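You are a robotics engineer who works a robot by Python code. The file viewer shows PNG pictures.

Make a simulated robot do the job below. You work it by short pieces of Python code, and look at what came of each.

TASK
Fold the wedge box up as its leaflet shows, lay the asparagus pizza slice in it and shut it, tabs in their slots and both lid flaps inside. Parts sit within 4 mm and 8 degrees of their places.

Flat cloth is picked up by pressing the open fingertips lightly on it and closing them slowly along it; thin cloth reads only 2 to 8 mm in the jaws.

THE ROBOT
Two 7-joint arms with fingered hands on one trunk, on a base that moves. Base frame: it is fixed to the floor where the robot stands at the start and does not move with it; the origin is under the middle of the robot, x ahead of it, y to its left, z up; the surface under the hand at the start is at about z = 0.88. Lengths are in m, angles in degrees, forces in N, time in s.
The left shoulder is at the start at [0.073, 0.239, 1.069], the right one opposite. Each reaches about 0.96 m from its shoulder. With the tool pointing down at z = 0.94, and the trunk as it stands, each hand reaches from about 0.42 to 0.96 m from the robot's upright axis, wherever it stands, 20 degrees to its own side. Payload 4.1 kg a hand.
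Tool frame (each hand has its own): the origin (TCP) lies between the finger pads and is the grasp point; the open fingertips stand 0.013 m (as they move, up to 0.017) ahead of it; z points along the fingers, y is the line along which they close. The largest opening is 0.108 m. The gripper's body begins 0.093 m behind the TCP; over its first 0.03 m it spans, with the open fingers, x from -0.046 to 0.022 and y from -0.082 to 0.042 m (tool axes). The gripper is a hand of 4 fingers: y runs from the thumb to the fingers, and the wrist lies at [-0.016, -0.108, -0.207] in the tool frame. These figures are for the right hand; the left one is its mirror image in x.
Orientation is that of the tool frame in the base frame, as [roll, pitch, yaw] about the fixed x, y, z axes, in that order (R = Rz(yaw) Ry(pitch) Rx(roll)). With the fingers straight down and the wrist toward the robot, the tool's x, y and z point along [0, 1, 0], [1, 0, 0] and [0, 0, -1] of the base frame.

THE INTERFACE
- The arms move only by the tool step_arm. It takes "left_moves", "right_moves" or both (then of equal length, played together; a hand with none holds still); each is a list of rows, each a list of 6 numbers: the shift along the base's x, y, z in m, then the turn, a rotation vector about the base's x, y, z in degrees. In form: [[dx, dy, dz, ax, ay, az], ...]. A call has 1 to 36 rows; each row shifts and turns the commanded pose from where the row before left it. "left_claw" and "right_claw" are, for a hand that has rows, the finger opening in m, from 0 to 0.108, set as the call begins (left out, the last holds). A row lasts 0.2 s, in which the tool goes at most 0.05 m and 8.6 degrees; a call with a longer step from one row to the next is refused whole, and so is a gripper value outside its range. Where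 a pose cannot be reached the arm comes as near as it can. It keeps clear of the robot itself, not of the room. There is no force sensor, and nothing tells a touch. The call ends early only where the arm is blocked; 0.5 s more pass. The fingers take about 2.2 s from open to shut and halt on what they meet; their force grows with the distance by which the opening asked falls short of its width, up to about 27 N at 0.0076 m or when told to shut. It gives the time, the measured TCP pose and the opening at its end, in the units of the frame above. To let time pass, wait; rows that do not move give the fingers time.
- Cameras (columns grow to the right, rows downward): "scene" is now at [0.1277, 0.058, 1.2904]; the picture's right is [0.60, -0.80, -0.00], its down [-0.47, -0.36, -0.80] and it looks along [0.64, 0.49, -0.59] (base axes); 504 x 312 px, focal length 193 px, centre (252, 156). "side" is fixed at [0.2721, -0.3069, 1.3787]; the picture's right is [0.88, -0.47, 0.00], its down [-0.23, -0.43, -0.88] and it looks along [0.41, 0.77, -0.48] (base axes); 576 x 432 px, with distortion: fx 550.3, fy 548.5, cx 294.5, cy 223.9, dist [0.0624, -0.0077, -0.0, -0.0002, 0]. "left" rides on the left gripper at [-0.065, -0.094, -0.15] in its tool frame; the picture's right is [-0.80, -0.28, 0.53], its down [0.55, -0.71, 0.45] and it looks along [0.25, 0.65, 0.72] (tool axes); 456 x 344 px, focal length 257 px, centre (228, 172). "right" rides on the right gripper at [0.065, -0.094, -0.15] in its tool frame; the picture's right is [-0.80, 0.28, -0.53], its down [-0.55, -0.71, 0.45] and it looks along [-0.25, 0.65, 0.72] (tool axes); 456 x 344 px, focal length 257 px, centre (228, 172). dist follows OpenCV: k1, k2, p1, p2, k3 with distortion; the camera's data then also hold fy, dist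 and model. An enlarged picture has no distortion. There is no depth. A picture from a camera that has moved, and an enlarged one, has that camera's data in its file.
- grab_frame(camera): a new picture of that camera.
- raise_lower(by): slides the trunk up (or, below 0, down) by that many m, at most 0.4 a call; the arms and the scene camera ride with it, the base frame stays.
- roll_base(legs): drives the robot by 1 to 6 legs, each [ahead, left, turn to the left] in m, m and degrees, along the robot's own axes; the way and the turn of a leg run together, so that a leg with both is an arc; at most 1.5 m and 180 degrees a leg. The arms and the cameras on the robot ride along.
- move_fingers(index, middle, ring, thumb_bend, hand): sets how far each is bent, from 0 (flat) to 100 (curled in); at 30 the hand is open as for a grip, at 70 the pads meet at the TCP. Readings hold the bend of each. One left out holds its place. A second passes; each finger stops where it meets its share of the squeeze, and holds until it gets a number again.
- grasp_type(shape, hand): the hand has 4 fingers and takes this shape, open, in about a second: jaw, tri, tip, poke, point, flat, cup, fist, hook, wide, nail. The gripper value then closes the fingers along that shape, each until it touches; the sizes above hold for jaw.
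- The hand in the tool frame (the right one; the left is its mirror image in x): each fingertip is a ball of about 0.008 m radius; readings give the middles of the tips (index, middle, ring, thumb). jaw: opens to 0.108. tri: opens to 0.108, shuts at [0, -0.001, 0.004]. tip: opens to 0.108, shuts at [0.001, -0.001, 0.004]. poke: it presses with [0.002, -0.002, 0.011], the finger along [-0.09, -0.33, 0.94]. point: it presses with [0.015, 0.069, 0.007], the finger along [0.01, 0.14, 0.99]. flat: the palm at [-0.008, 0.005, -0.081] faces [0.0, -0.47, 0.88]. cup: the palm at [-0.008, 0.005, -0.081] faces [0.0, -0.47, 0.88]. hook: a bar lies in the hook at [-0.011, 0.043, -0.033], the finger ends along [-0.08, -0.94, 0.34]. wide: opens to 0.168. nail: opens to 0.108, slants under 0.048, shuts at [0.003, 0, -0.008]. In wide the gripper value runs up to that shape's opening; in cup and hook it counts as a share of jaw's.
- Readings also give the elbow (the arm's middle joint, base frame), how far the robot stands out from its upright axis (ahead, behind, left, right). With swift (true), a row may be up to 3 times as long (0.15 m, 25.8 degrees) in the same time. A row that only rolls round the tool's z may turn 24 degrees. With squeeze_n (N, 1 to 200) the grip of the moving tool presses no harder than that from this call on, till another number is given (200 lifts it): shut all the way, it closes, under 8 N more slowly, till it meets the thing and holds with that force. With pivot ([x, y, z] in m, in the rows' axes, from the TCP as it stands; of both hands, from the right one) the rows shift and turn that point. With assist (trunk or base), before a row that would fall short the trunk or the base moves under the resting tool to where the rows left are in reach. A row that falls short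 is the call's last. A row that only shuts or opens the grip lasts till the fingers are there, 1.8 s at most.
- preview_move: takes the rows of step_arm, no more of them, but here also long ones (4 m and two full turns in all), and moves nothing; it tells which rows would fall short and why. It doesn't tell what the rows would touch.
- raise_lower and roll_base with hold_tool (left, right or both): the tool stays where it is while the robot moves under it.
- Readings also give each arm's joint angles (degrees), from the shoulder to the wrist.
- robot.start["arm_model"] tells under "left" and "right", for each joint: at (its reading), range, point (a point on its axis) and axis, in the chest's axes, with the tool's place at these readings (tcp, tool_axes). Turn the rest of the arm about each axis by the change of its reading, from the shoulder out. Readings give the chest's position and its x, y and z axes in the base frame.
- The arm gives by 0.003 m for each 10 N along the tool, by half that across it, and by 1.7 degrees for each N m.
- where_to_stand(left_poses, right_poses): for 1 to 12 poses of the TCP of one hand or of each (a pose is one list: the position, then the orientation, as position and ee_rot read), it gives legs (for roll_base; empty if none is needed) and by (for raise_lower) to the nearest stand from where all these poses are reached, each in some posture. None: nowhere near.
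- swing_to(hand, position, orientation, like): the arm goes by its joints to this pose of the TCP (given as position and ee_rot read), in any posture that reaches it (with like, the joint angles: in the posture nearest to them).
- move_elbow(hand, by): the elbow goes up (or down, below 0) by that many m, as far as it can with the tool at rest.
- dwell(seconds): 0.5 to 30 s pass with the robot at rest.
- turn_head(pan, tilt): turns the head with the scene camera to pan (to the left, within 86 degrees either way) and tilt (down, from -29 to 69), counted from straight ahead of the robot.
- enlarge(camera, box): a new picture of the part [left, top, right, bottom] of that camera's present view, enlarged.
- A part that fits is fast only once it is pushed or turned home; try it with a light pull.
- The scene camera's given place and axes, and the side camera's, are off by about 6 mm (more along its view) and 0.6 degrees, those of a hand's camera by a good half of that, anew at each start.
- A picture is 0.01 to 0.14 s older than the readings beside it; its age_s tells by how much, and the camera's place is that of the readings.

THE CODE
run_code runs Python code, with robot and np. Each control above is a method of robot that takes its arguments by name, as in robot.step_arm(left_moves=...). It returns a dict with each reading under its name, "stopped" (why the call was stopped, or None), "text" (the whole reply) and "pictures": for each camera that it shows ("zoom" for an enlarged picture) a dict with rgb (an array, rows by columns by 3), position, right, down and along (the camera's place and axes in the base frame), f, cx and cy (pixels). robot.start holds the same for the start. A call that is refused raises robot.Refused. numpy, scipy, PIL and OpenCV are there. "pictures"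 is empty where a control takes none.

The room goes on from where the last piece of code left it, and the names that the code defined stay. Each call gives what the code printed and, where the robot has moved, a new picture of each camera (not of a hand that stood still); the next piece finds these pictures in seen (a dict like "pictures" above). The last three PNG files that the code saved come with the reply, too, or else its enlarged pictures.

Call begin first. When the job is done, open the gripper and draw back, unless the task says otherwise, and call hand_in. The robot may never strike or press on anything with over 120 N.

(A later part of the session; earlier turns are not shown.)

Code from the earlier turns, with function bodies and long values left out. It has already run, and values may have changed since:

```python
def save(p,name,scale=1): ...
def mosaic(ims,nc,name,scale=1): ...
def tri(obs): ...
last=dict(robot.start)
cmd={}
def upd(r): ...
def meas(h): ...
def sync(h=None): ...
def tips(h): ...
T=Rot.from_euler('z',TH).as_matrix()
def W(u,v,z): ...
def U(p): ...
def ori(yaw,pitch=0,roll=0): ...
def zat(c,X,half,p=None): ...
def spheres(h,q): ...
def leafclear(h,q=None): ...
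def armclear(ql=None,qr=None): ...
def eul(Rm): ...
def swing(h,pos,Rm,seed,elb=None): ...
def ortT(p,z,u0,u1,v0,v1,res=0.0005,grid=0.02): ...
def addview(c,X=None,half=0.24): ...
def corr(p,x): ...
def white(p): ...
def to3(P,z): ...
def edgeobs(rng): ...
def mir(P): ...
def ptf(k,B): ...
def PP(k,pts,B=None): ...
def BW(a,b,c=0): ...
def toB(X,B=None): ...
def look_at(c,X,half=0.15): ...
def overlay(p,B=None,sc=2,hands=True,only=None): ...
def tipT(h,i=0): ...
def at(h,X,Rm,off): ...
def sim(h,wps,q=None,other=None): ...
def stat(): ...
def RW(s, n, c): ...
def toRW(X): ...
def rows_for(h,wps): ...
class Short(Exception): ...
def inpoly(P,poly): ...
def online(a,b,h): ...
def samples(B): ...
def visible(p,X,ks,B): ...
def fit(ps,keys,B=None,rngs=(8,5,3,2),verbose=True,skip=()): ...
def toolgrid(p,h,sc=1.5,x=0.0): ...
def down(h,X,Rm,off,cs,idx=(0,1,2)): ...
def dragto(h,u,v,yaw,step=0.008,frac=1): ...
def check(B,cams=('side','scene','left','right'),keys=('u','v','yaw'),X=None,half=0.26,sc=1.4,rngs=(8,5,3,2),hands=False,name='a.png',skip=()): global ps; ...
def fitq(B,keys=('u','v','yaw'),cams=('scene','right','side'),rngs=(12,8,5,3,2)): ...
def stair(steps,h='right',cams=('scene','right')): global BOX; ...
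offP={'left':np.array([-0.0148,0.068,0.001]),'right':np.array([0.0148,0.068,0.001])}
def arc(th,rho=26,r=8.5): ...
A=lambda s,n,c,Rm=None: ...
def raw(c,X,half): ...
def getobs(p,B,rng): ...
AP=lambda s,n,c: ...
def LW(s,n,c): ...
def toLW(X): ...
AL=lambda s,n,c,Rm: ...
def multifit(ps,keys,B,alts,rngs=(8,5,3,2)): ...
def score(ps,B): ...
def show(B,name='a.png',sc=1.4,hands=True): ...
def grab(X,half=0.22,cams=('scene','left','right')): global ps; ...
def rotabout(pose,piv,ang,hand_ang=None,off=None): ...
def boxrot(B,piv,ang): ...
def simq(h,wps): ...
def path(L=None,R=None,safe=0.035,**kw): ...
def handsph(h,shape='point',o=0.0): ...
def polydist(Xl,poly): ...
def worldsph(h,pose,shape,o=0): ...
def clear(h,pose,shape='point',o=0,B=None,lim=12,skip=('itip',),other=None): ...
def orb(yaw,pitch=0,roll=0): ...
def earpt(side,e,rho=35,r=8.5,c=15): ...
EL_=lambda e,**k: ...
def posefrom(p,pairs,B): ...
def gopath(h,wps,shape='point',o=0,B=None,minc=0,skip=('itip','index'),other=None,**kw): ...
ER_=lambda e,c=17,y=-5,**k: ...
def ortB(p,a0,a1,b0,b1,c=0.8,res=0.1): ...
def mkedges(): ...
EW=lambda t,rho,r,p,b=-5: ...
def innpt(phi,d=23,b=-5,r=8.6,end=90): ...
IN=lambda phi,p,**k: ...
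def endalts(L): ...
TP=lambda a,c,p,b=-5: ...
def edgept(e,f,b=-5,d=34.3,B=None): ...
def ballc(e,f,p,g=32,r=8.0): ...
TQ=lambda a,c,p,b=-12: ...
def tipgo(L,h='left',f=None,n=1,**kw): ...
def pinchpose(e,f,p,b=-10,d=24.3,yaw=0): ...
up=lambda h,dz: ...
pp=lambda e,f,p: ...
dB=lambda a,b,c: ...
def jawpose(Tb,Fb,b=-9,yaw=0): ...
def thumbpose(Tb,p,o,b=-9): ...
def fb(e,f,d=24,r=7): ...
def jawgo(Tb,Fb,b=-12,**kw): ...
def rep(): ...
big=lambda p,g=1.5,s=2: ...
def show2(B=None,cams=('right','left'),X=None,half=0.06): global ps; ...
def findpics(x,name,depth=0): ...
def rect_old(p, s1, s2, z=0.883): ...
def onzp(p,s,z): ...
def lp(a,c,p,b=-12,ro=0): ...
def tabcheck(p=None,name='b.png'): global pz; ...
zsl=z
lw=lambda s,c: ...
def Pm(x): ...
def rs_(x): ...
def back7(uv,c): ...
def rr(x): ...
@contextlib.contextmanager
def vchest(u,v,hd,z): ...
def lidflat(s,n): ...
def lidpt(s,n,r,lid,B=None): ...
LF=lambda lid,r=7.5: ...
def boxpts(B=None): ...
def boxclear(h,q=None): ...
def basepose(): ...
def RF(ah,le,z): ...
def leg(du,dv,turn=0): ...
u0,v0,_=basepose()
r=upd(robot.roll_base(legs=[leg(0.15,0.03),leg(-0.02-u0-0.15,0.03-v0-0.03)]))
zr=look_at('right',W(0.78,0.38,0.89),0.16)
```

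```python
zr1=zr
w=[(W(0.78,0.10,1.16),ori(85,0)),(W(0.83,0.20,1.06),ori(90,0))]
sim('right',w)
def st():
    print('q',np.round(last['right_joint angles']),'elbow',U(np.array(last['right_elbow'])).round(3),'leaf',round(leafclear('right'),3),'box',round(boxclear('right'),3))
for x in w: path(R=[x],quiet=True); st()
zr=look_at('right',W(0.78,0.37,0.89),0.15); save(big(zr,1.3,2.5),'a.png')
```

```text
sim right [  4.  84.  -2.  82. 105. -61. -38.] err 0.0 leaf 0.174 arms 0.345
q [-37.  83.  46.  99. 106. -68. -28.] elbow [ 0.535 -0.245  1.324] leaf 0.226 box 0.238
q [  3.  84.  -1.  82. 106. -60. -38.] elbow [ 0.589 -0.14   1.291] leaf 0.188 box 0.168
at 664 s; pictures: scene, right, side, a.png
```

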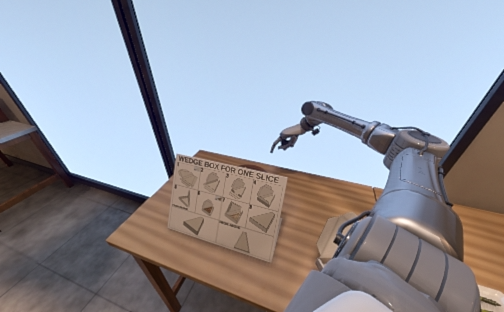

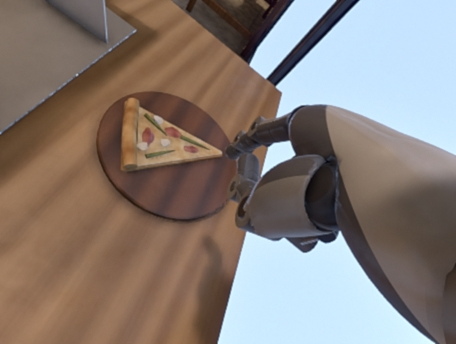

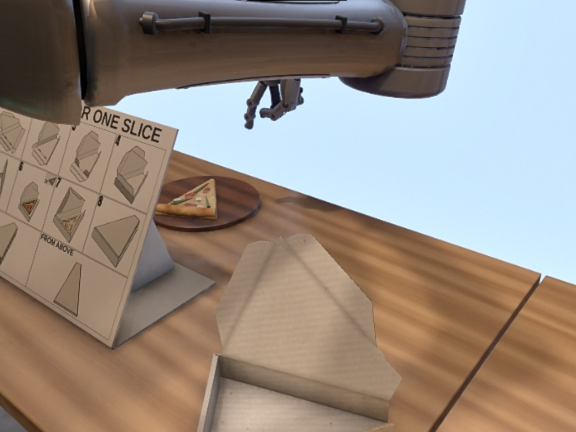

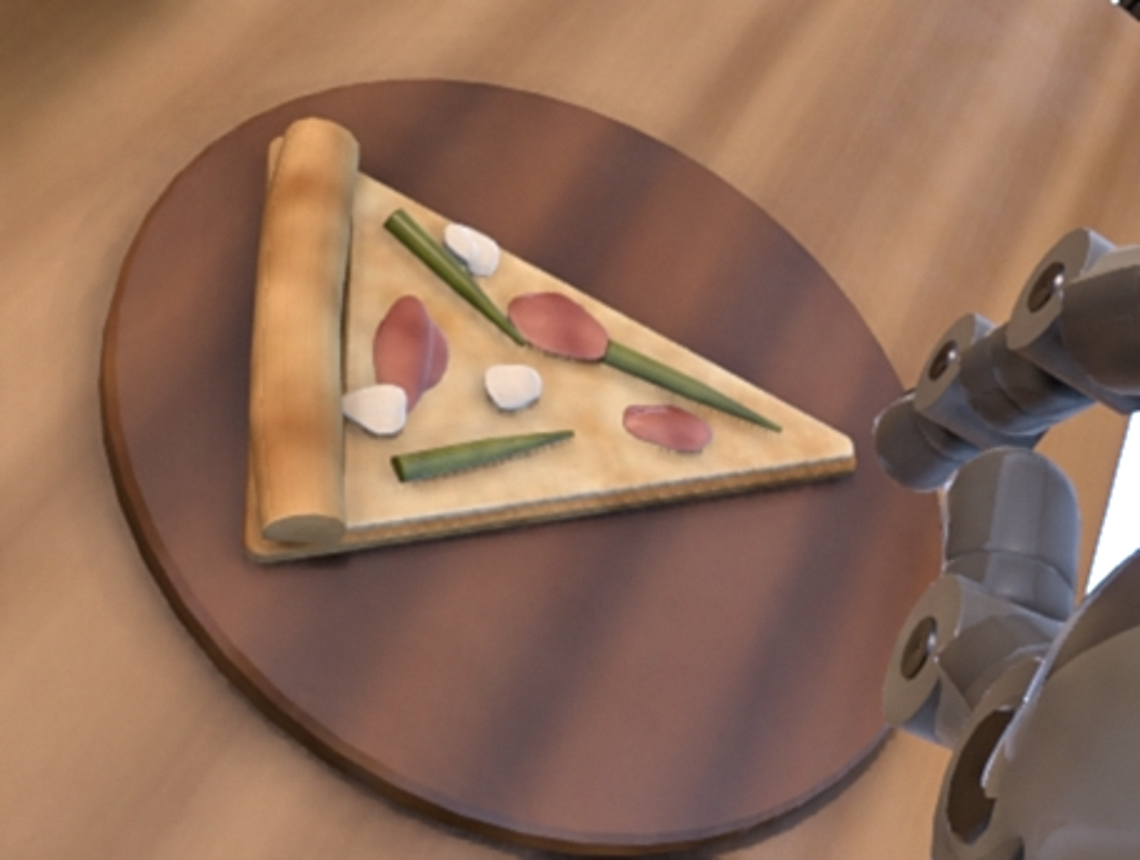

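```python
F={'asp3 tip':((574,466),(573,433),(590,422)),'asp3 base':((456,539),(397,468),(608,499)),'asp2 base':((381,292),(394,217),(337,477)),'R corner':((372,645),(255,562),(667,596)),'crust R':((408,613),(305,529),(660,540)),'white':((517,434),(513,385),(535,441)),'tip':(None,(850,440),(636,296))}
FX={}
for k,v in F.items():
    obs=[(p,x[0]/s,x[1]/s) for p,s,x in zip((zr1,zr,zsl),(2.5,2.5,2),v) if x]
    X,e=tri(obs); FX[k]=U(X); print(k,U(X).round(4),np.round(np.array(e)*1000,1), U(tri(obs[:2])[0]).round(4))
mosaic([ortT(p,0.899,0.66,0.92,0.24,0.52,res=0.0003) for p in(zr1,zr)],2,'a.png')
```

```text
asp3 tip [0.7797 0.3584 0.9061] [1.3 1.  1.2] [0.7808 0.3613 0.9016]
asp3 base [0.75   0.3195 0.907 ] [1.4 0.9 1.3] [0.7508 0.3215 0.903 ]
asp2 base [0.7136 0.3833 0.9074] [1.9 0.9 1.7] [0.7141 0.3849 0.9044]
R corner [0.7375 0.2861 0.8957] [0.3 0.4 0.8] [0.7377 0.2859 0.8953]
crust R [0.7418 0.2923 0.9073] [1.4 1.  1. ] [0.7425 0.2948 0.9025]
white [0.7608 0.3593 0.9073] [1.6 1.  1.3] [0.7618 0.3619 0.9031]
tip [0.8483 0.4142 0.9049] [0.3 0.3] [0.8483 0.4142 0.9049]
at 664 s; pictures: a.png
```

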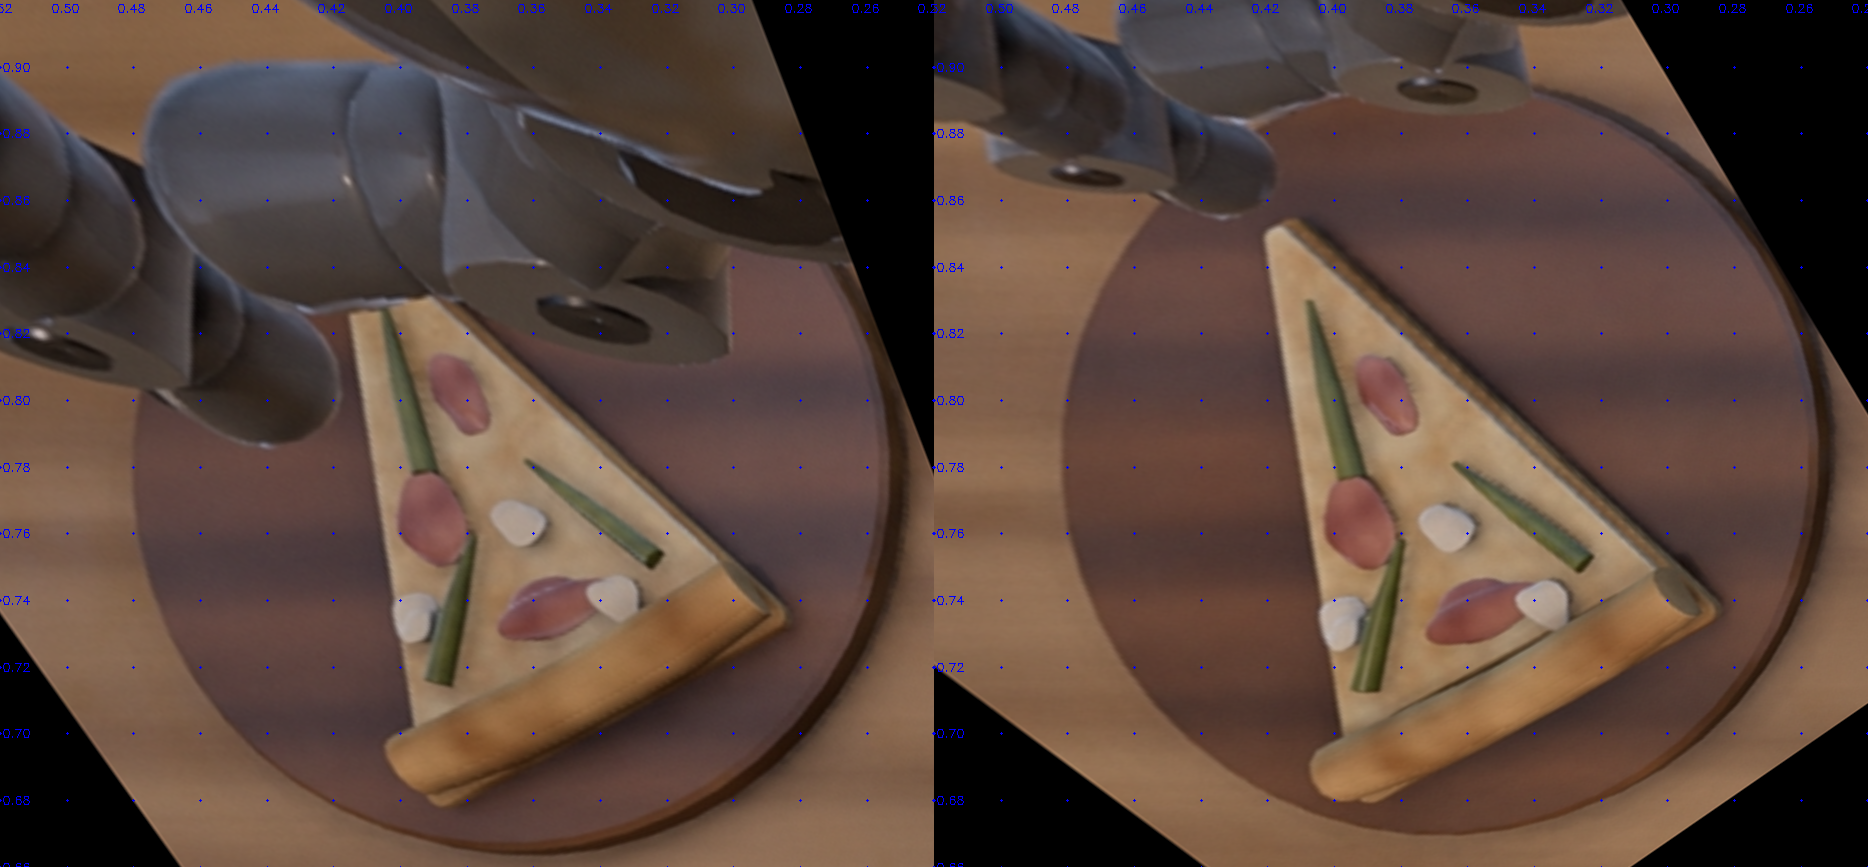

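```python
SLp=dict(u=0.709,v=0.338,yaw=29.0)
def SF(a,b,z,S_=None):
    S_=S_ or SLp; t=np.radians(S_['yaw']); a=(a-22)/1000; b=b/1000
    return W(S_['u']+a*np.cos(t)-b*np.sin(t),S_['v']+a*np.sin(t)+b*np.cos(t),z)
Rp=ori(98,2)
PF=lambda a,b,z: at('right',SF(a,b,z),Rp,offP['right'])
sim('right',[PF(8,-44,0.97),PF(8,-44,0.9)])
path(R=[PF(20,-70,1.0),PF(8,-44,0.96),PF(8,-44,0.92)],quiet=True); st()
for z in(0.908,0.904,0.901,0.898,0.896):
    path(R=[PF(8,-44,z)],quiet=True); print(z,U(tips('right')[0]).round(4),((meas('right')[0]-cmd['right'][0])*1000).round(1))
zr=look_at('right',SF(40,-20,0.9),0.12); save(big(zr,1.3,2),'a.png')
```

```text
sim right [ -1.  71. -10.  90.  97. -48. -43.] err 0.0 leaf 0.087 arms 0.347
q [ -2.  74.  -8.  92.  98. -48. -42.] elbow [ 0.569 -0.153  1.213] leaf 0.092 box 0.078
0.908 [0.7194 0.2902 0.9085] [ 1.5 -0.9 -0.2]
0.904 [0.7184 0.2903 0.9041] [ 0.5 -1.3 -0.4]
0.901 [0.7178 0.2902 0.9023] [ 0.1 -1.5  0.6]
0.898 [0.718  0.2899 0.9004] [ 0.4 -1.7  1.7]
0.896 [0.7179 0.291  0.8978] [ 0.7 -1.2  0.6]
at 669 s; pictures: scene, right, side, a.png
```

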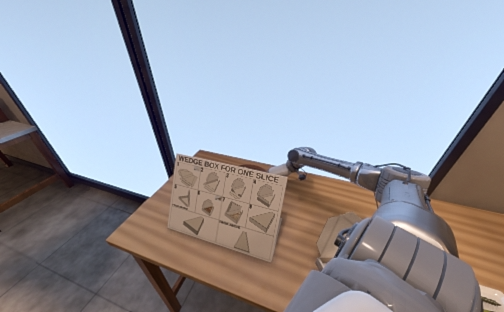

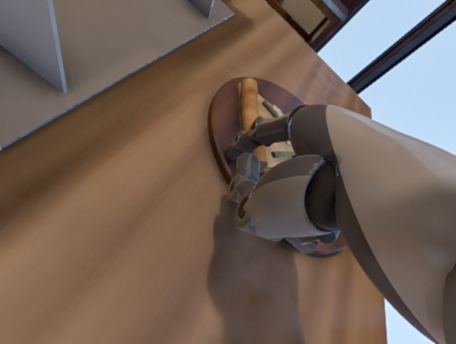

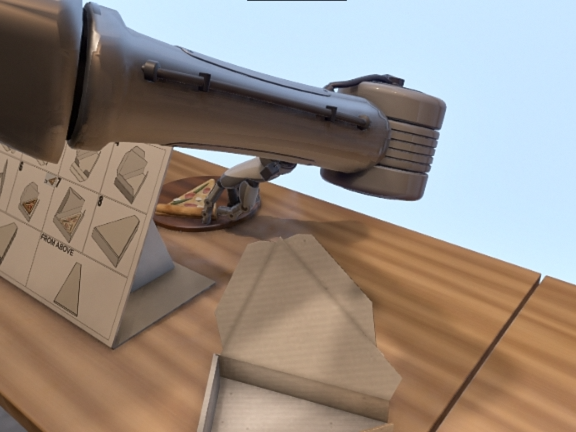

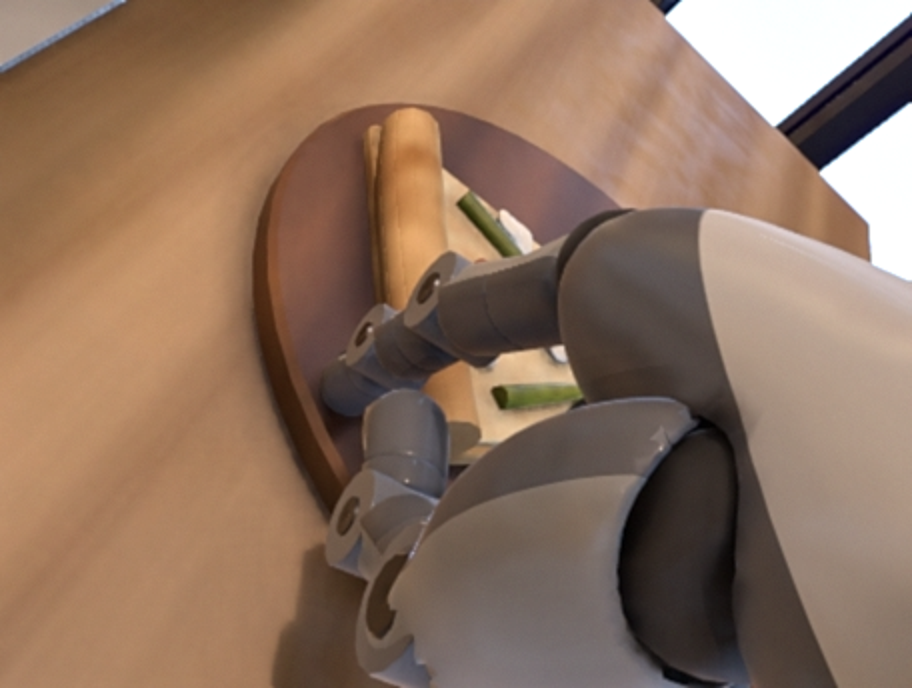

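```python
for z in(0.894,0.892):
    path(R=[PF(8,-44,z)],quiet=True); print(z,U(tips('right')[0]).round(4),((meas('right')[0]-cmd['right'][0])*1000).round(1))
def rotp(p,c,t):
    t=np.radians(t); d=np.array(p,float)-c; return c+np.array([d[0]*np.cos(t)-d[1]*np.sin(t),d[0]*np.sin(t)+d[1]*np.cos(t)])
Cc=np.array([68,42.])
path(R=[PF(8,-44,0.902),PF(14,-44,0.902)]+[PF(*rotp((15,-44),Cc,t),0.902) for t in(5,10,15,20,25)],step=0.004,quiet=True); st()
zr=look_at('right',SF(60,0,0.9),0.14); zs=look_at('side',W(0.78,0.37,0.89),0.14)
mosaic([ortT(p,0.900,0.66,0.92,0.24,0.52,res=0.0003) for p in(zr,zs)],2,'a.png')
```

```text
0.894 [0.718  0.2913 0.899 ] [ 0.6 -1.   3.4]
0.892 [0.717  0.2916 0.8975] [-0.5 -1.1  3.6]
q [  8.  68. -10.  76. 100. -56. -52.] elbow [ 0.575 -0.101  1.187] leaf 0.134 box 0.057
at 674 s; pictures: scene, right, side, a.png
```

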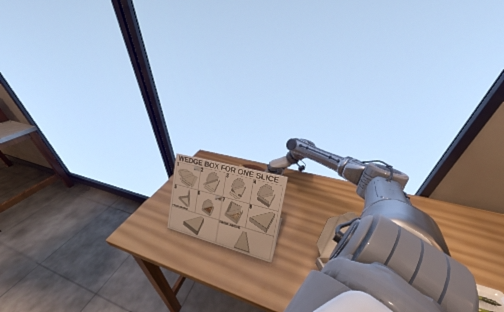

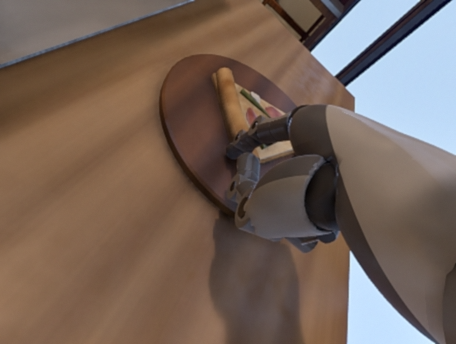

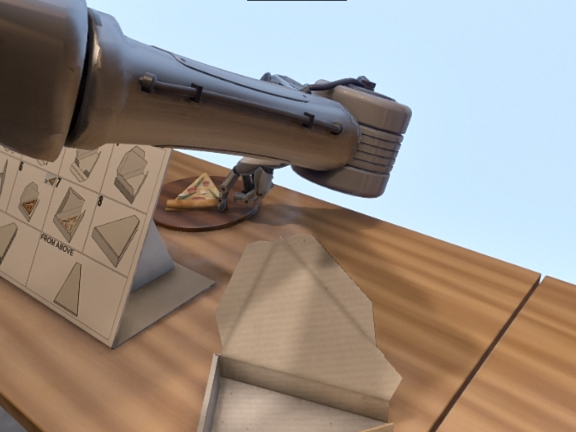

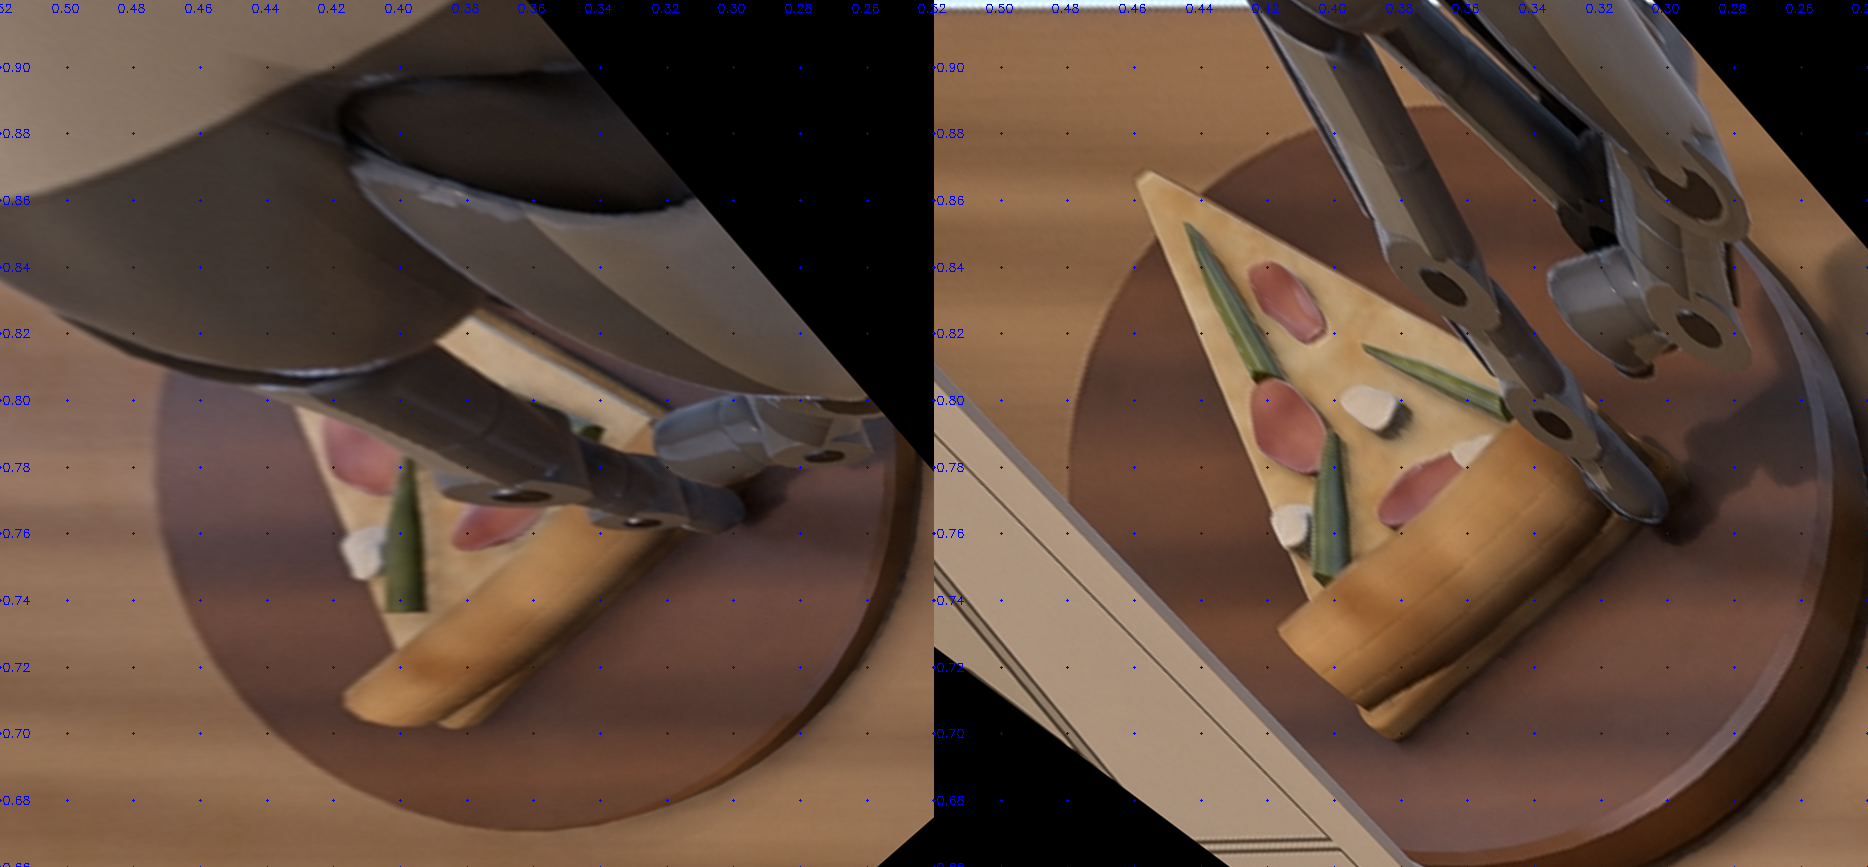

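```python
SLp=dict(u=0.7445,v=0.343,yaw=42.7)
path(R=[(cmd['right'][0]+T@[-0.004,-0.004,0],Rp),(cmd['right'][0]+T@[-0.006,-0.006,0.05],Rp)],quiet=True)
upd(robot.move_elbow(hand='right',by=0.08)); st()
Rp=ori(100,0)
w=[PF(31,74,0.95),PF(31,74,0.902)]; sim('right',w)
path(R=w,quiet=True); st()
Cc=np.array([148,-28.])
path(R=[PF(*rotp((31,67),Cc,t),0.902) for t in(0,4,8,12,16,20)],step=0.004,quiet=True); st()
zr=look_at('right',SF(60,0,0.9),0.14); zs=look_at('side',W(0.78,0.37,0.89),0.14)
mosaic([ortT(p,0.900,0.66,0.92,0.24,0.52,res=0.0003) for p in(zr,zs)],2,'a.png')
```

```text
q [ 16.  86. -34.  81. 123. -42. -55.] elbow [ 0.6  -0.11  1.3 ] leaf 0.136 box 0.163
sim right [ 29.  75. -46.  84. 101. -38. -36.] err 0.0 leaf 0.073 arms 0.346
q [ 28.  75. -46.  85. 102. -38. -36.] elbow [ 0.606 -0.044  1.252] leaf 0.072 box 0.119
q [ 22.  81. -43.  86. 111. -37. -45.] elbow [ 0.603 -0.08   1.267] leaf 0.09 box 0.131
at 682 s; pictures: scene, right, side, a.png
```

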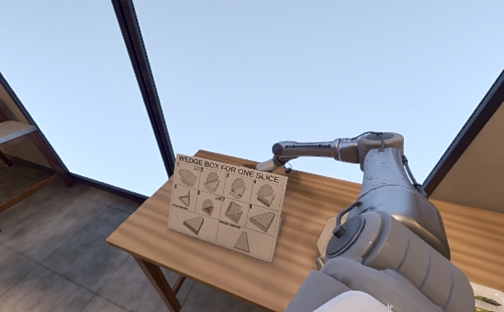

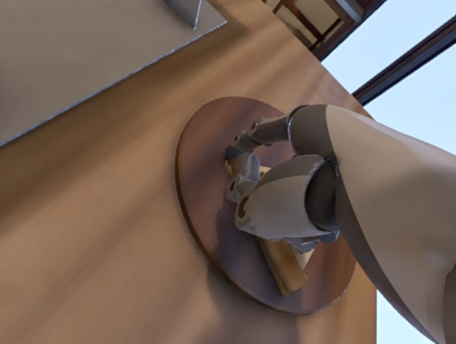

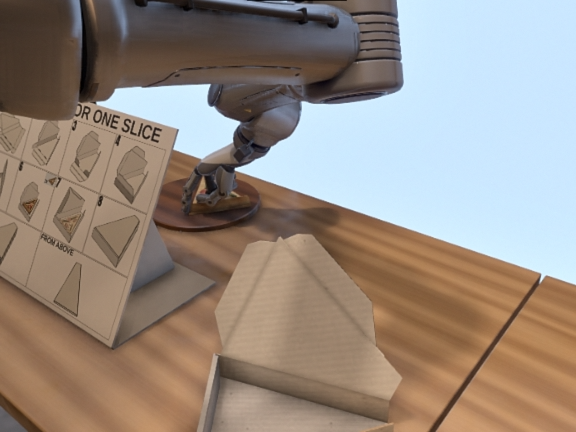

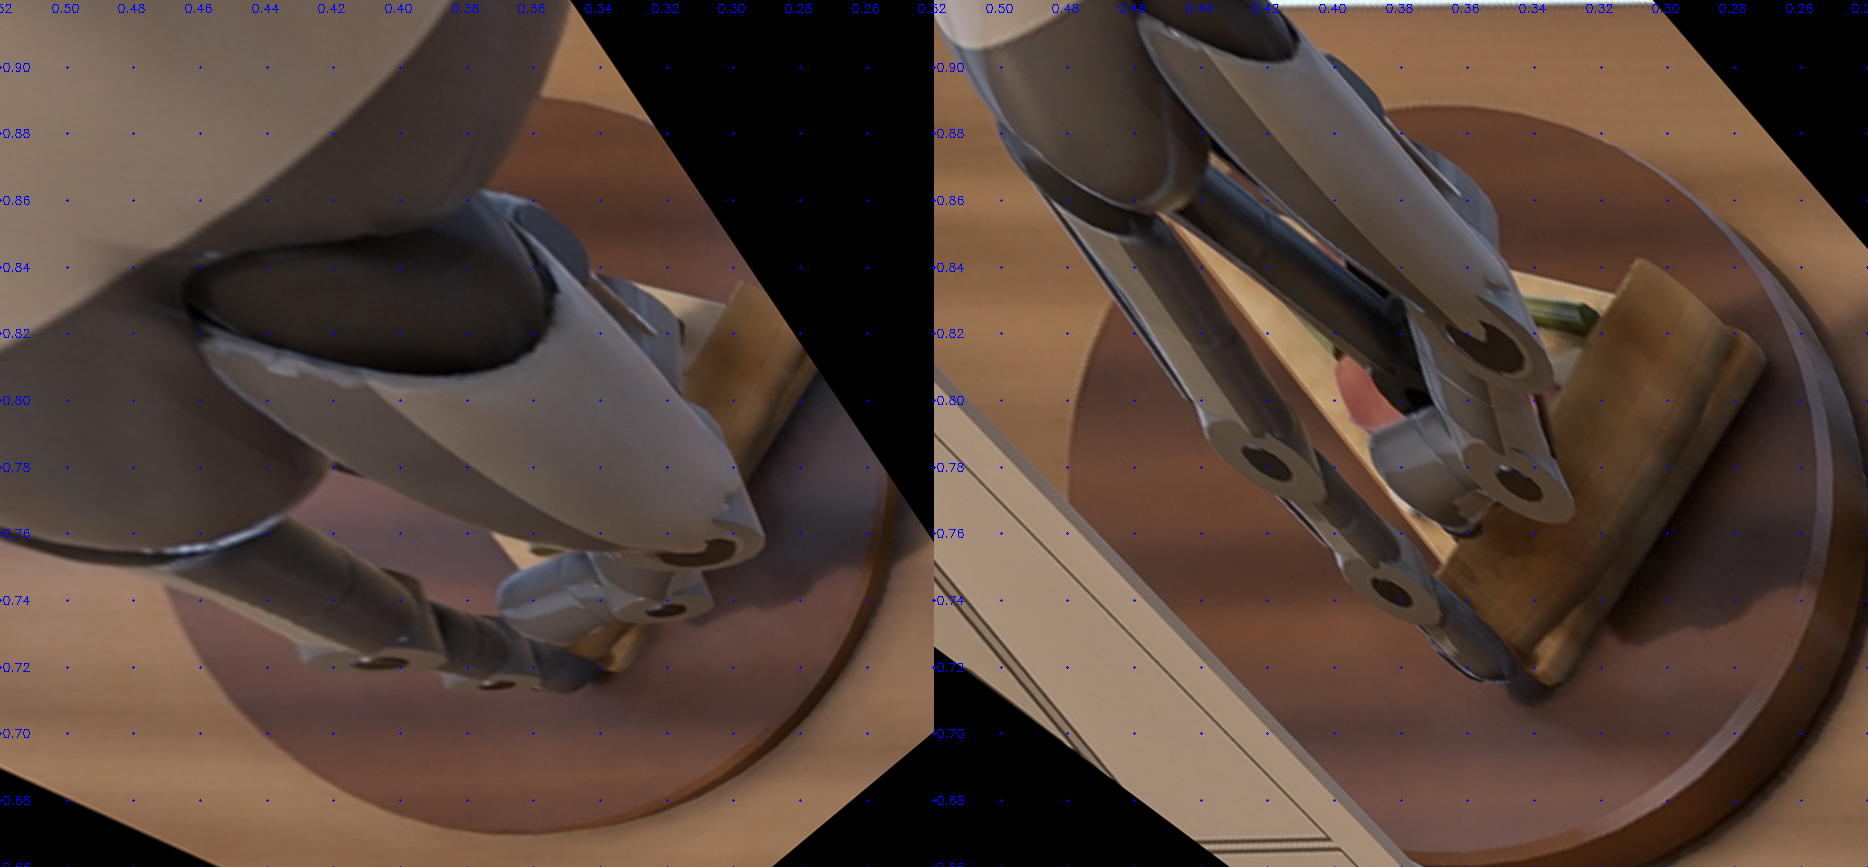

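```python
path(R=[(cmd['right'][0]+T@[-0.004,0.004,0],Rp),(cmd['right'][0]+T@[-0.004,0.004,0.05],Rp),(W(0.84,0.22,1.03),ori(75,0))],quiet=True); st()
upd(robot.grasp_type(shape='jaw',hand='right'))
path(R=[cmd['right']],rclaw=0.04,quiet=True); upd(robot.dwell(seconds=1))
zr=look_at('right',W(0.80,0.35,0.9),0.14); zs=look_at('side',W(0.78,0.37,0.89),0.14)
mosaic([ortT(p,0.897,0.68,0.92,0.24,0.50,res=0.0003) for p in(zr,zs)],2,'a.png')
```

```text
q [ 21.  95. -41.  86. 112. -34. -23.] elbow [ 0.6   -0.117  1.368] leaf 0.163 box 0.226
at 689 s; pictures: scene, right, side, a.png
```

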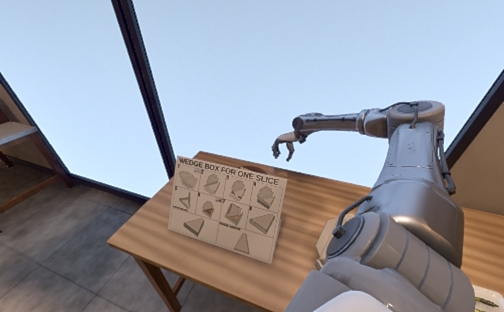

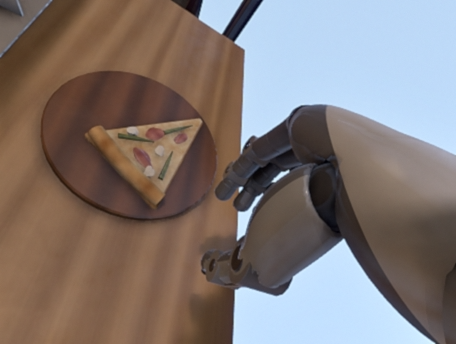

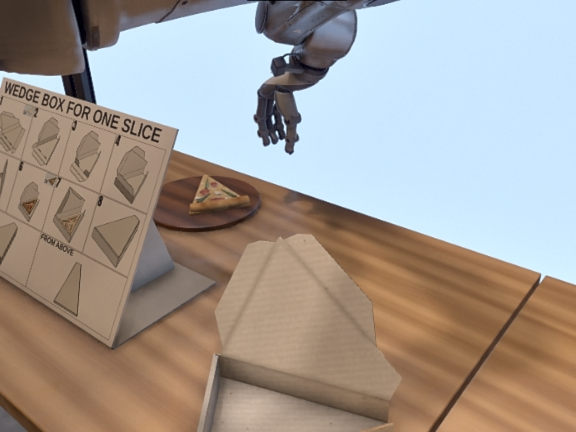

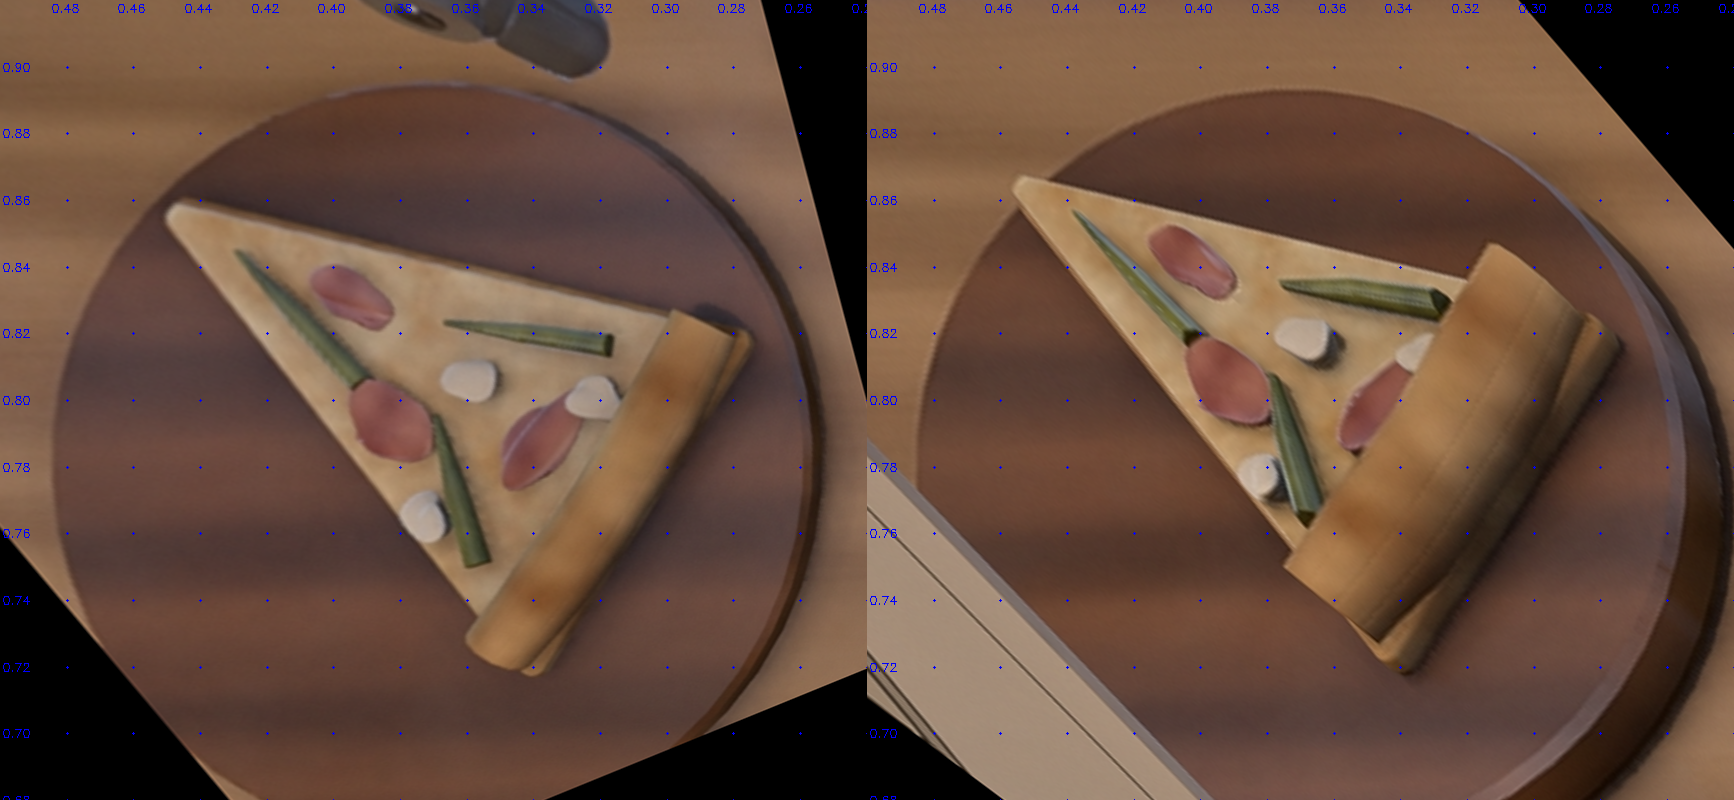

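```python
SLp=dict(u=0.7685,v=0.306,yaw=57.8)
Rg=ori(57.8,5)
GP=lambda z,a=31.5,b=3: (SF(a,b,z),Rg)
sim('right',[GP(0.96),GP(0.909)])
path(R=[GP(0.97),GP(0.925)],rclaw=0.036,quiet=True); st()
def toS(X):
    d=U(X)-[SLp['u'],SLp['v'],0.892]; t=np.radians(SLp['yaw']); return np.array([d[0]*np.cos(t)+d[1]*np.sin(t)+0.022,-d[0]*np.sin(t)+d[1]*np.cos(t),d[2]])*1000
for z in(0.915,0.911,0.908,0.906):
    path(R=[GP(z)],quiet=True); print(z,[toS(x).round(1).tolist() for x in tips('right')],((meas('right')[0]-cmd['right'][0])*1000).round(1))
st()
zr=look_at('right',SF(35,0,0.905),0.08); zs=look_at('side',SF(35,0,0.905),0.09); mosaic([big(zr,1.3,2),big(zs,1.3,1.6)],2,'a.png')
```

```text
sim right [ 11.  71. -34.  93.  40. -33.  43.] err 0.0 leaf 0.05 arms 0.347
q [ 15.  78. -43.  94.  39. -28.  51.] elbow [ 0.593 -0.098  1.248] leaf 0.055 box 0.091
0.915 [[56.6, 10.8, 22.2], [58.7, -8.7, 21.7], [58.2, -25.9, 24.5], [6.2, -1.4, 18.8]] [2.  0.2 0.5]
0.911 [[55.7, 10.3, 19.3], [57.8, -9.2, 18.8], [57.3, -26.4, 21.6], [5.3, -2.0, 15.7]] [ 2.4 -0.8  1.5]
0.908 [[56.3, 9.2, 18.8], [57.1, -8.7, 18.8], [57.7, -26.3, 21.3], [5.8, -1.7, 15.2]] [ 2.3 -0.3  4.1]
0.906 [[58.0, 10.8, 17.5], [58.1, -8.5, 17.4], [59.4, -25.6, 20.1], [7.6, -0.9, 13.8]] [1.9 1.6 4.8]
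q [ 14.  76. -43.  92.  37. -27.  51.] elbow [ 0.589 -0.096  1.232] leaf 0.052 box 0.078
at 694 s; pictures: scene, right, side, a.png
```

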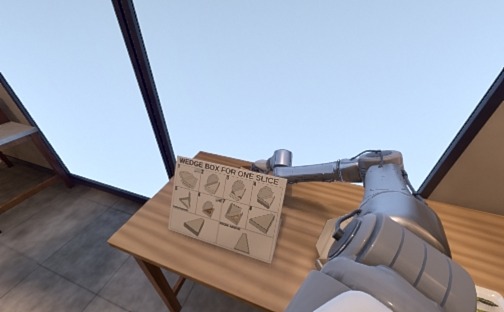

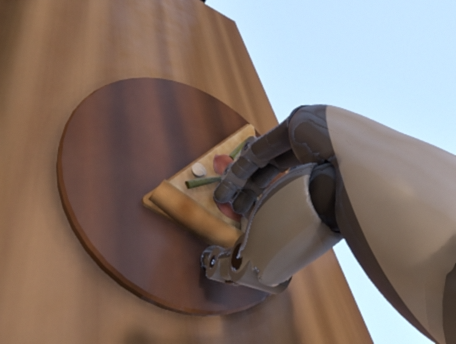

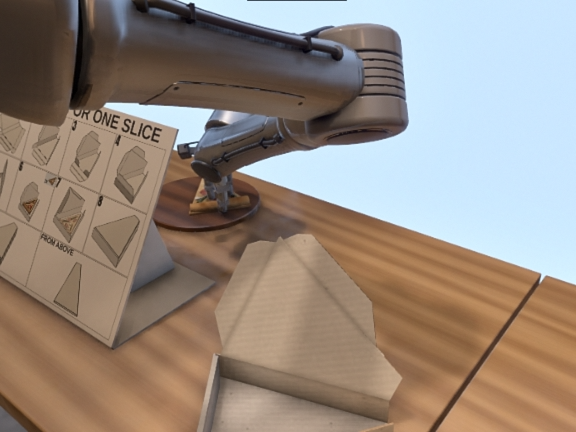

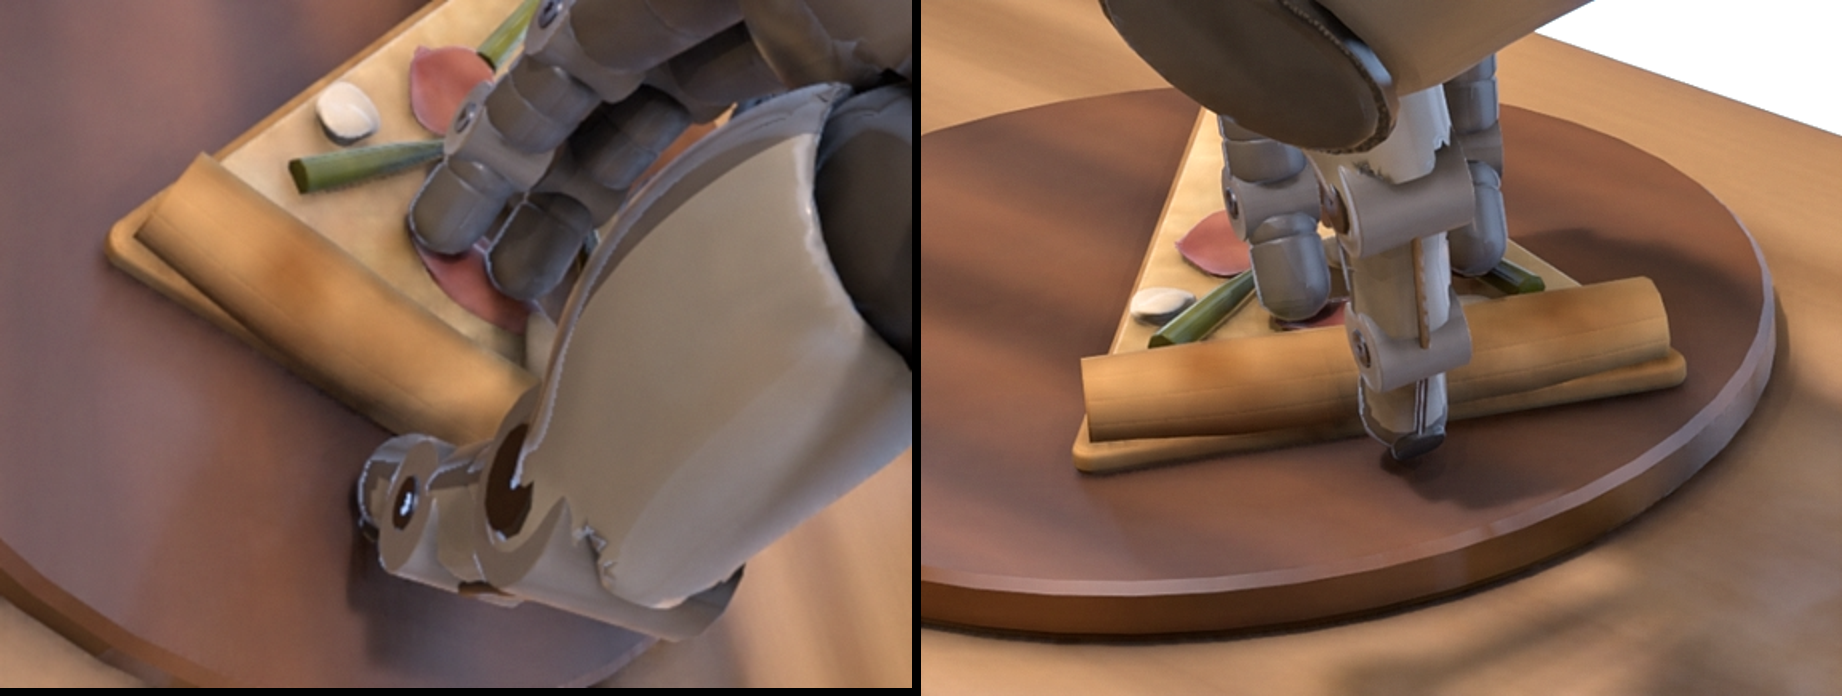

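```python
path(R=[GP(0.909,a=31)],quiet=True)
path(R=[GP(0.909,a=31)],rclaw=0.0,squeeze_n=12,quiet=True); upd(robot.dwell(seconds=0.8))
print(last['right_opening'],[toS(x).round(1).tolist() for x in tips('right')])
path(R=[GP(0.925,a=31)],step=0.004,quiet=True); upd(robot.dwell(seconds=1))
print(last['right_opening'],[toS(x).round(1).tolist() for x in tips('right')]); st()
zr=look_at('right',SF(60,0,0.915),0.11); zs=look_at('side',SF(60,0,0.915),0.12); mosaic([big(zr,1.3,2),big(zs,1.3,1.6)],2,'a.png')
```

```text
0.0149 [[44.1, 10.2, 18.5], [44.1, -8.8, 19.6], [42.2, -26.9, 24.5], [10.6, 0.1, 18.1]]
0.0098 [[35.7, 10.1, 31.2], [37.7, -7.7, 30.9], [37.9, -24.1, 34.8], [19.8, 2.8, 31.9]]
q [ 14.  78. -43.  94.  39. -28.  51.] elbow [ 0.595 -0.099  1.249] leaf 0.052 box 0.09
at 700 s; pictures: scene, right, side, a.png
```

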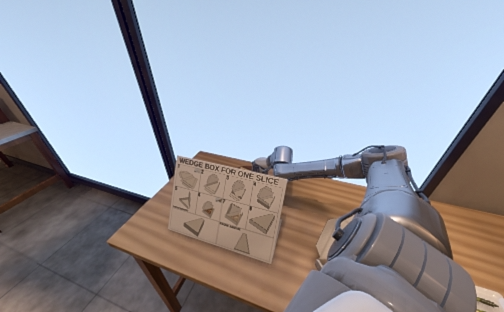

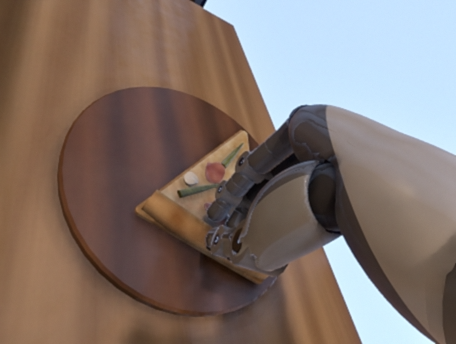

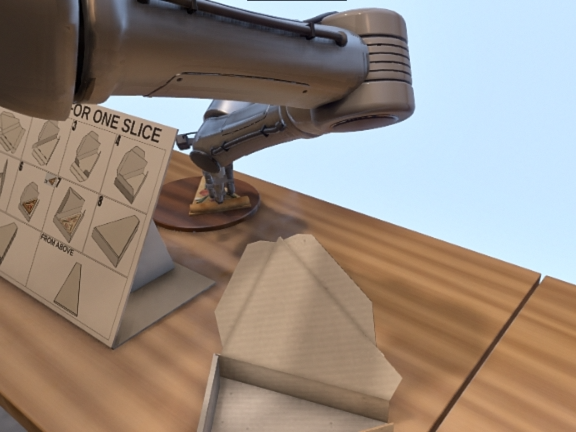

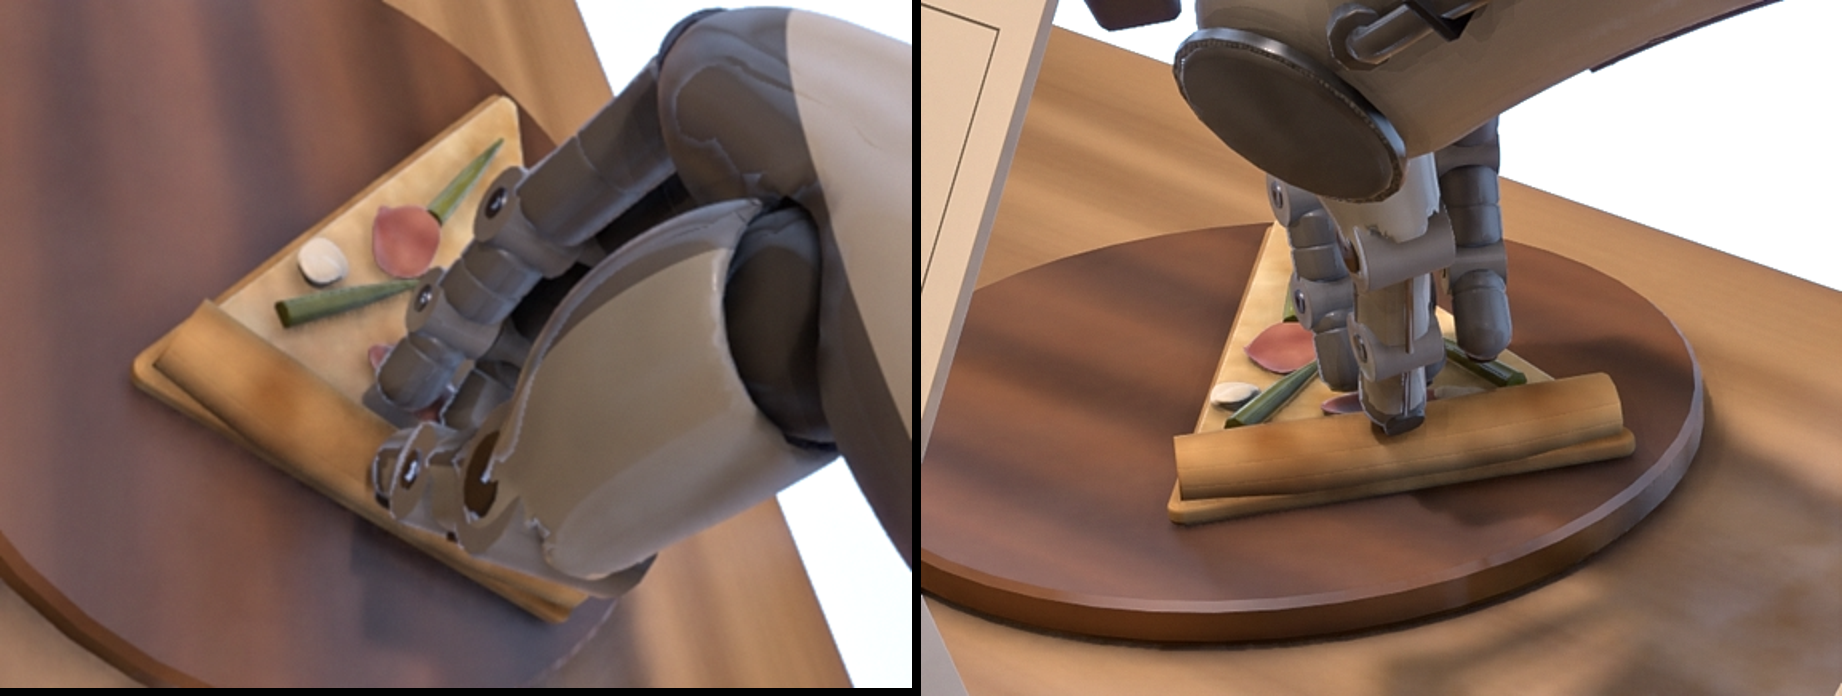

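```python
path(R=[GP(0.95,a=31)],rclaw=0.036,quiet=True)
upd(robot.move_elbow(hand='right',by=0.05))
Rg=ori(60,17)
print(sim('right',[GP(0.95),GP(0.907)]))
zr=look_at('right',SF(70,0,0.9),0.13); zs=look_at('side',W(0.78,0.37,0.89),0.14)
mosaic([ortT(p,0.897,0.68,0.92,0.24,0.50,res=0.0003) for p in(zr,zs)],2,'a.png'); st()
```

```text
sim right [  5.  72. -36.  89.   7. -15.  71.] err 0.0 leaf 0.032 arms 0.347
[  5.2296  71.6457 -36.4145  88.6089   7.3988 -15.3436  71.3754]
q [ 28.  87. -64.  96.  32. -21.  68.] elbow [ 0.606 -0.084  1.311] leaf 0.057 box 0.142
at 701 s; pictures: scene, right, side, a.png
```

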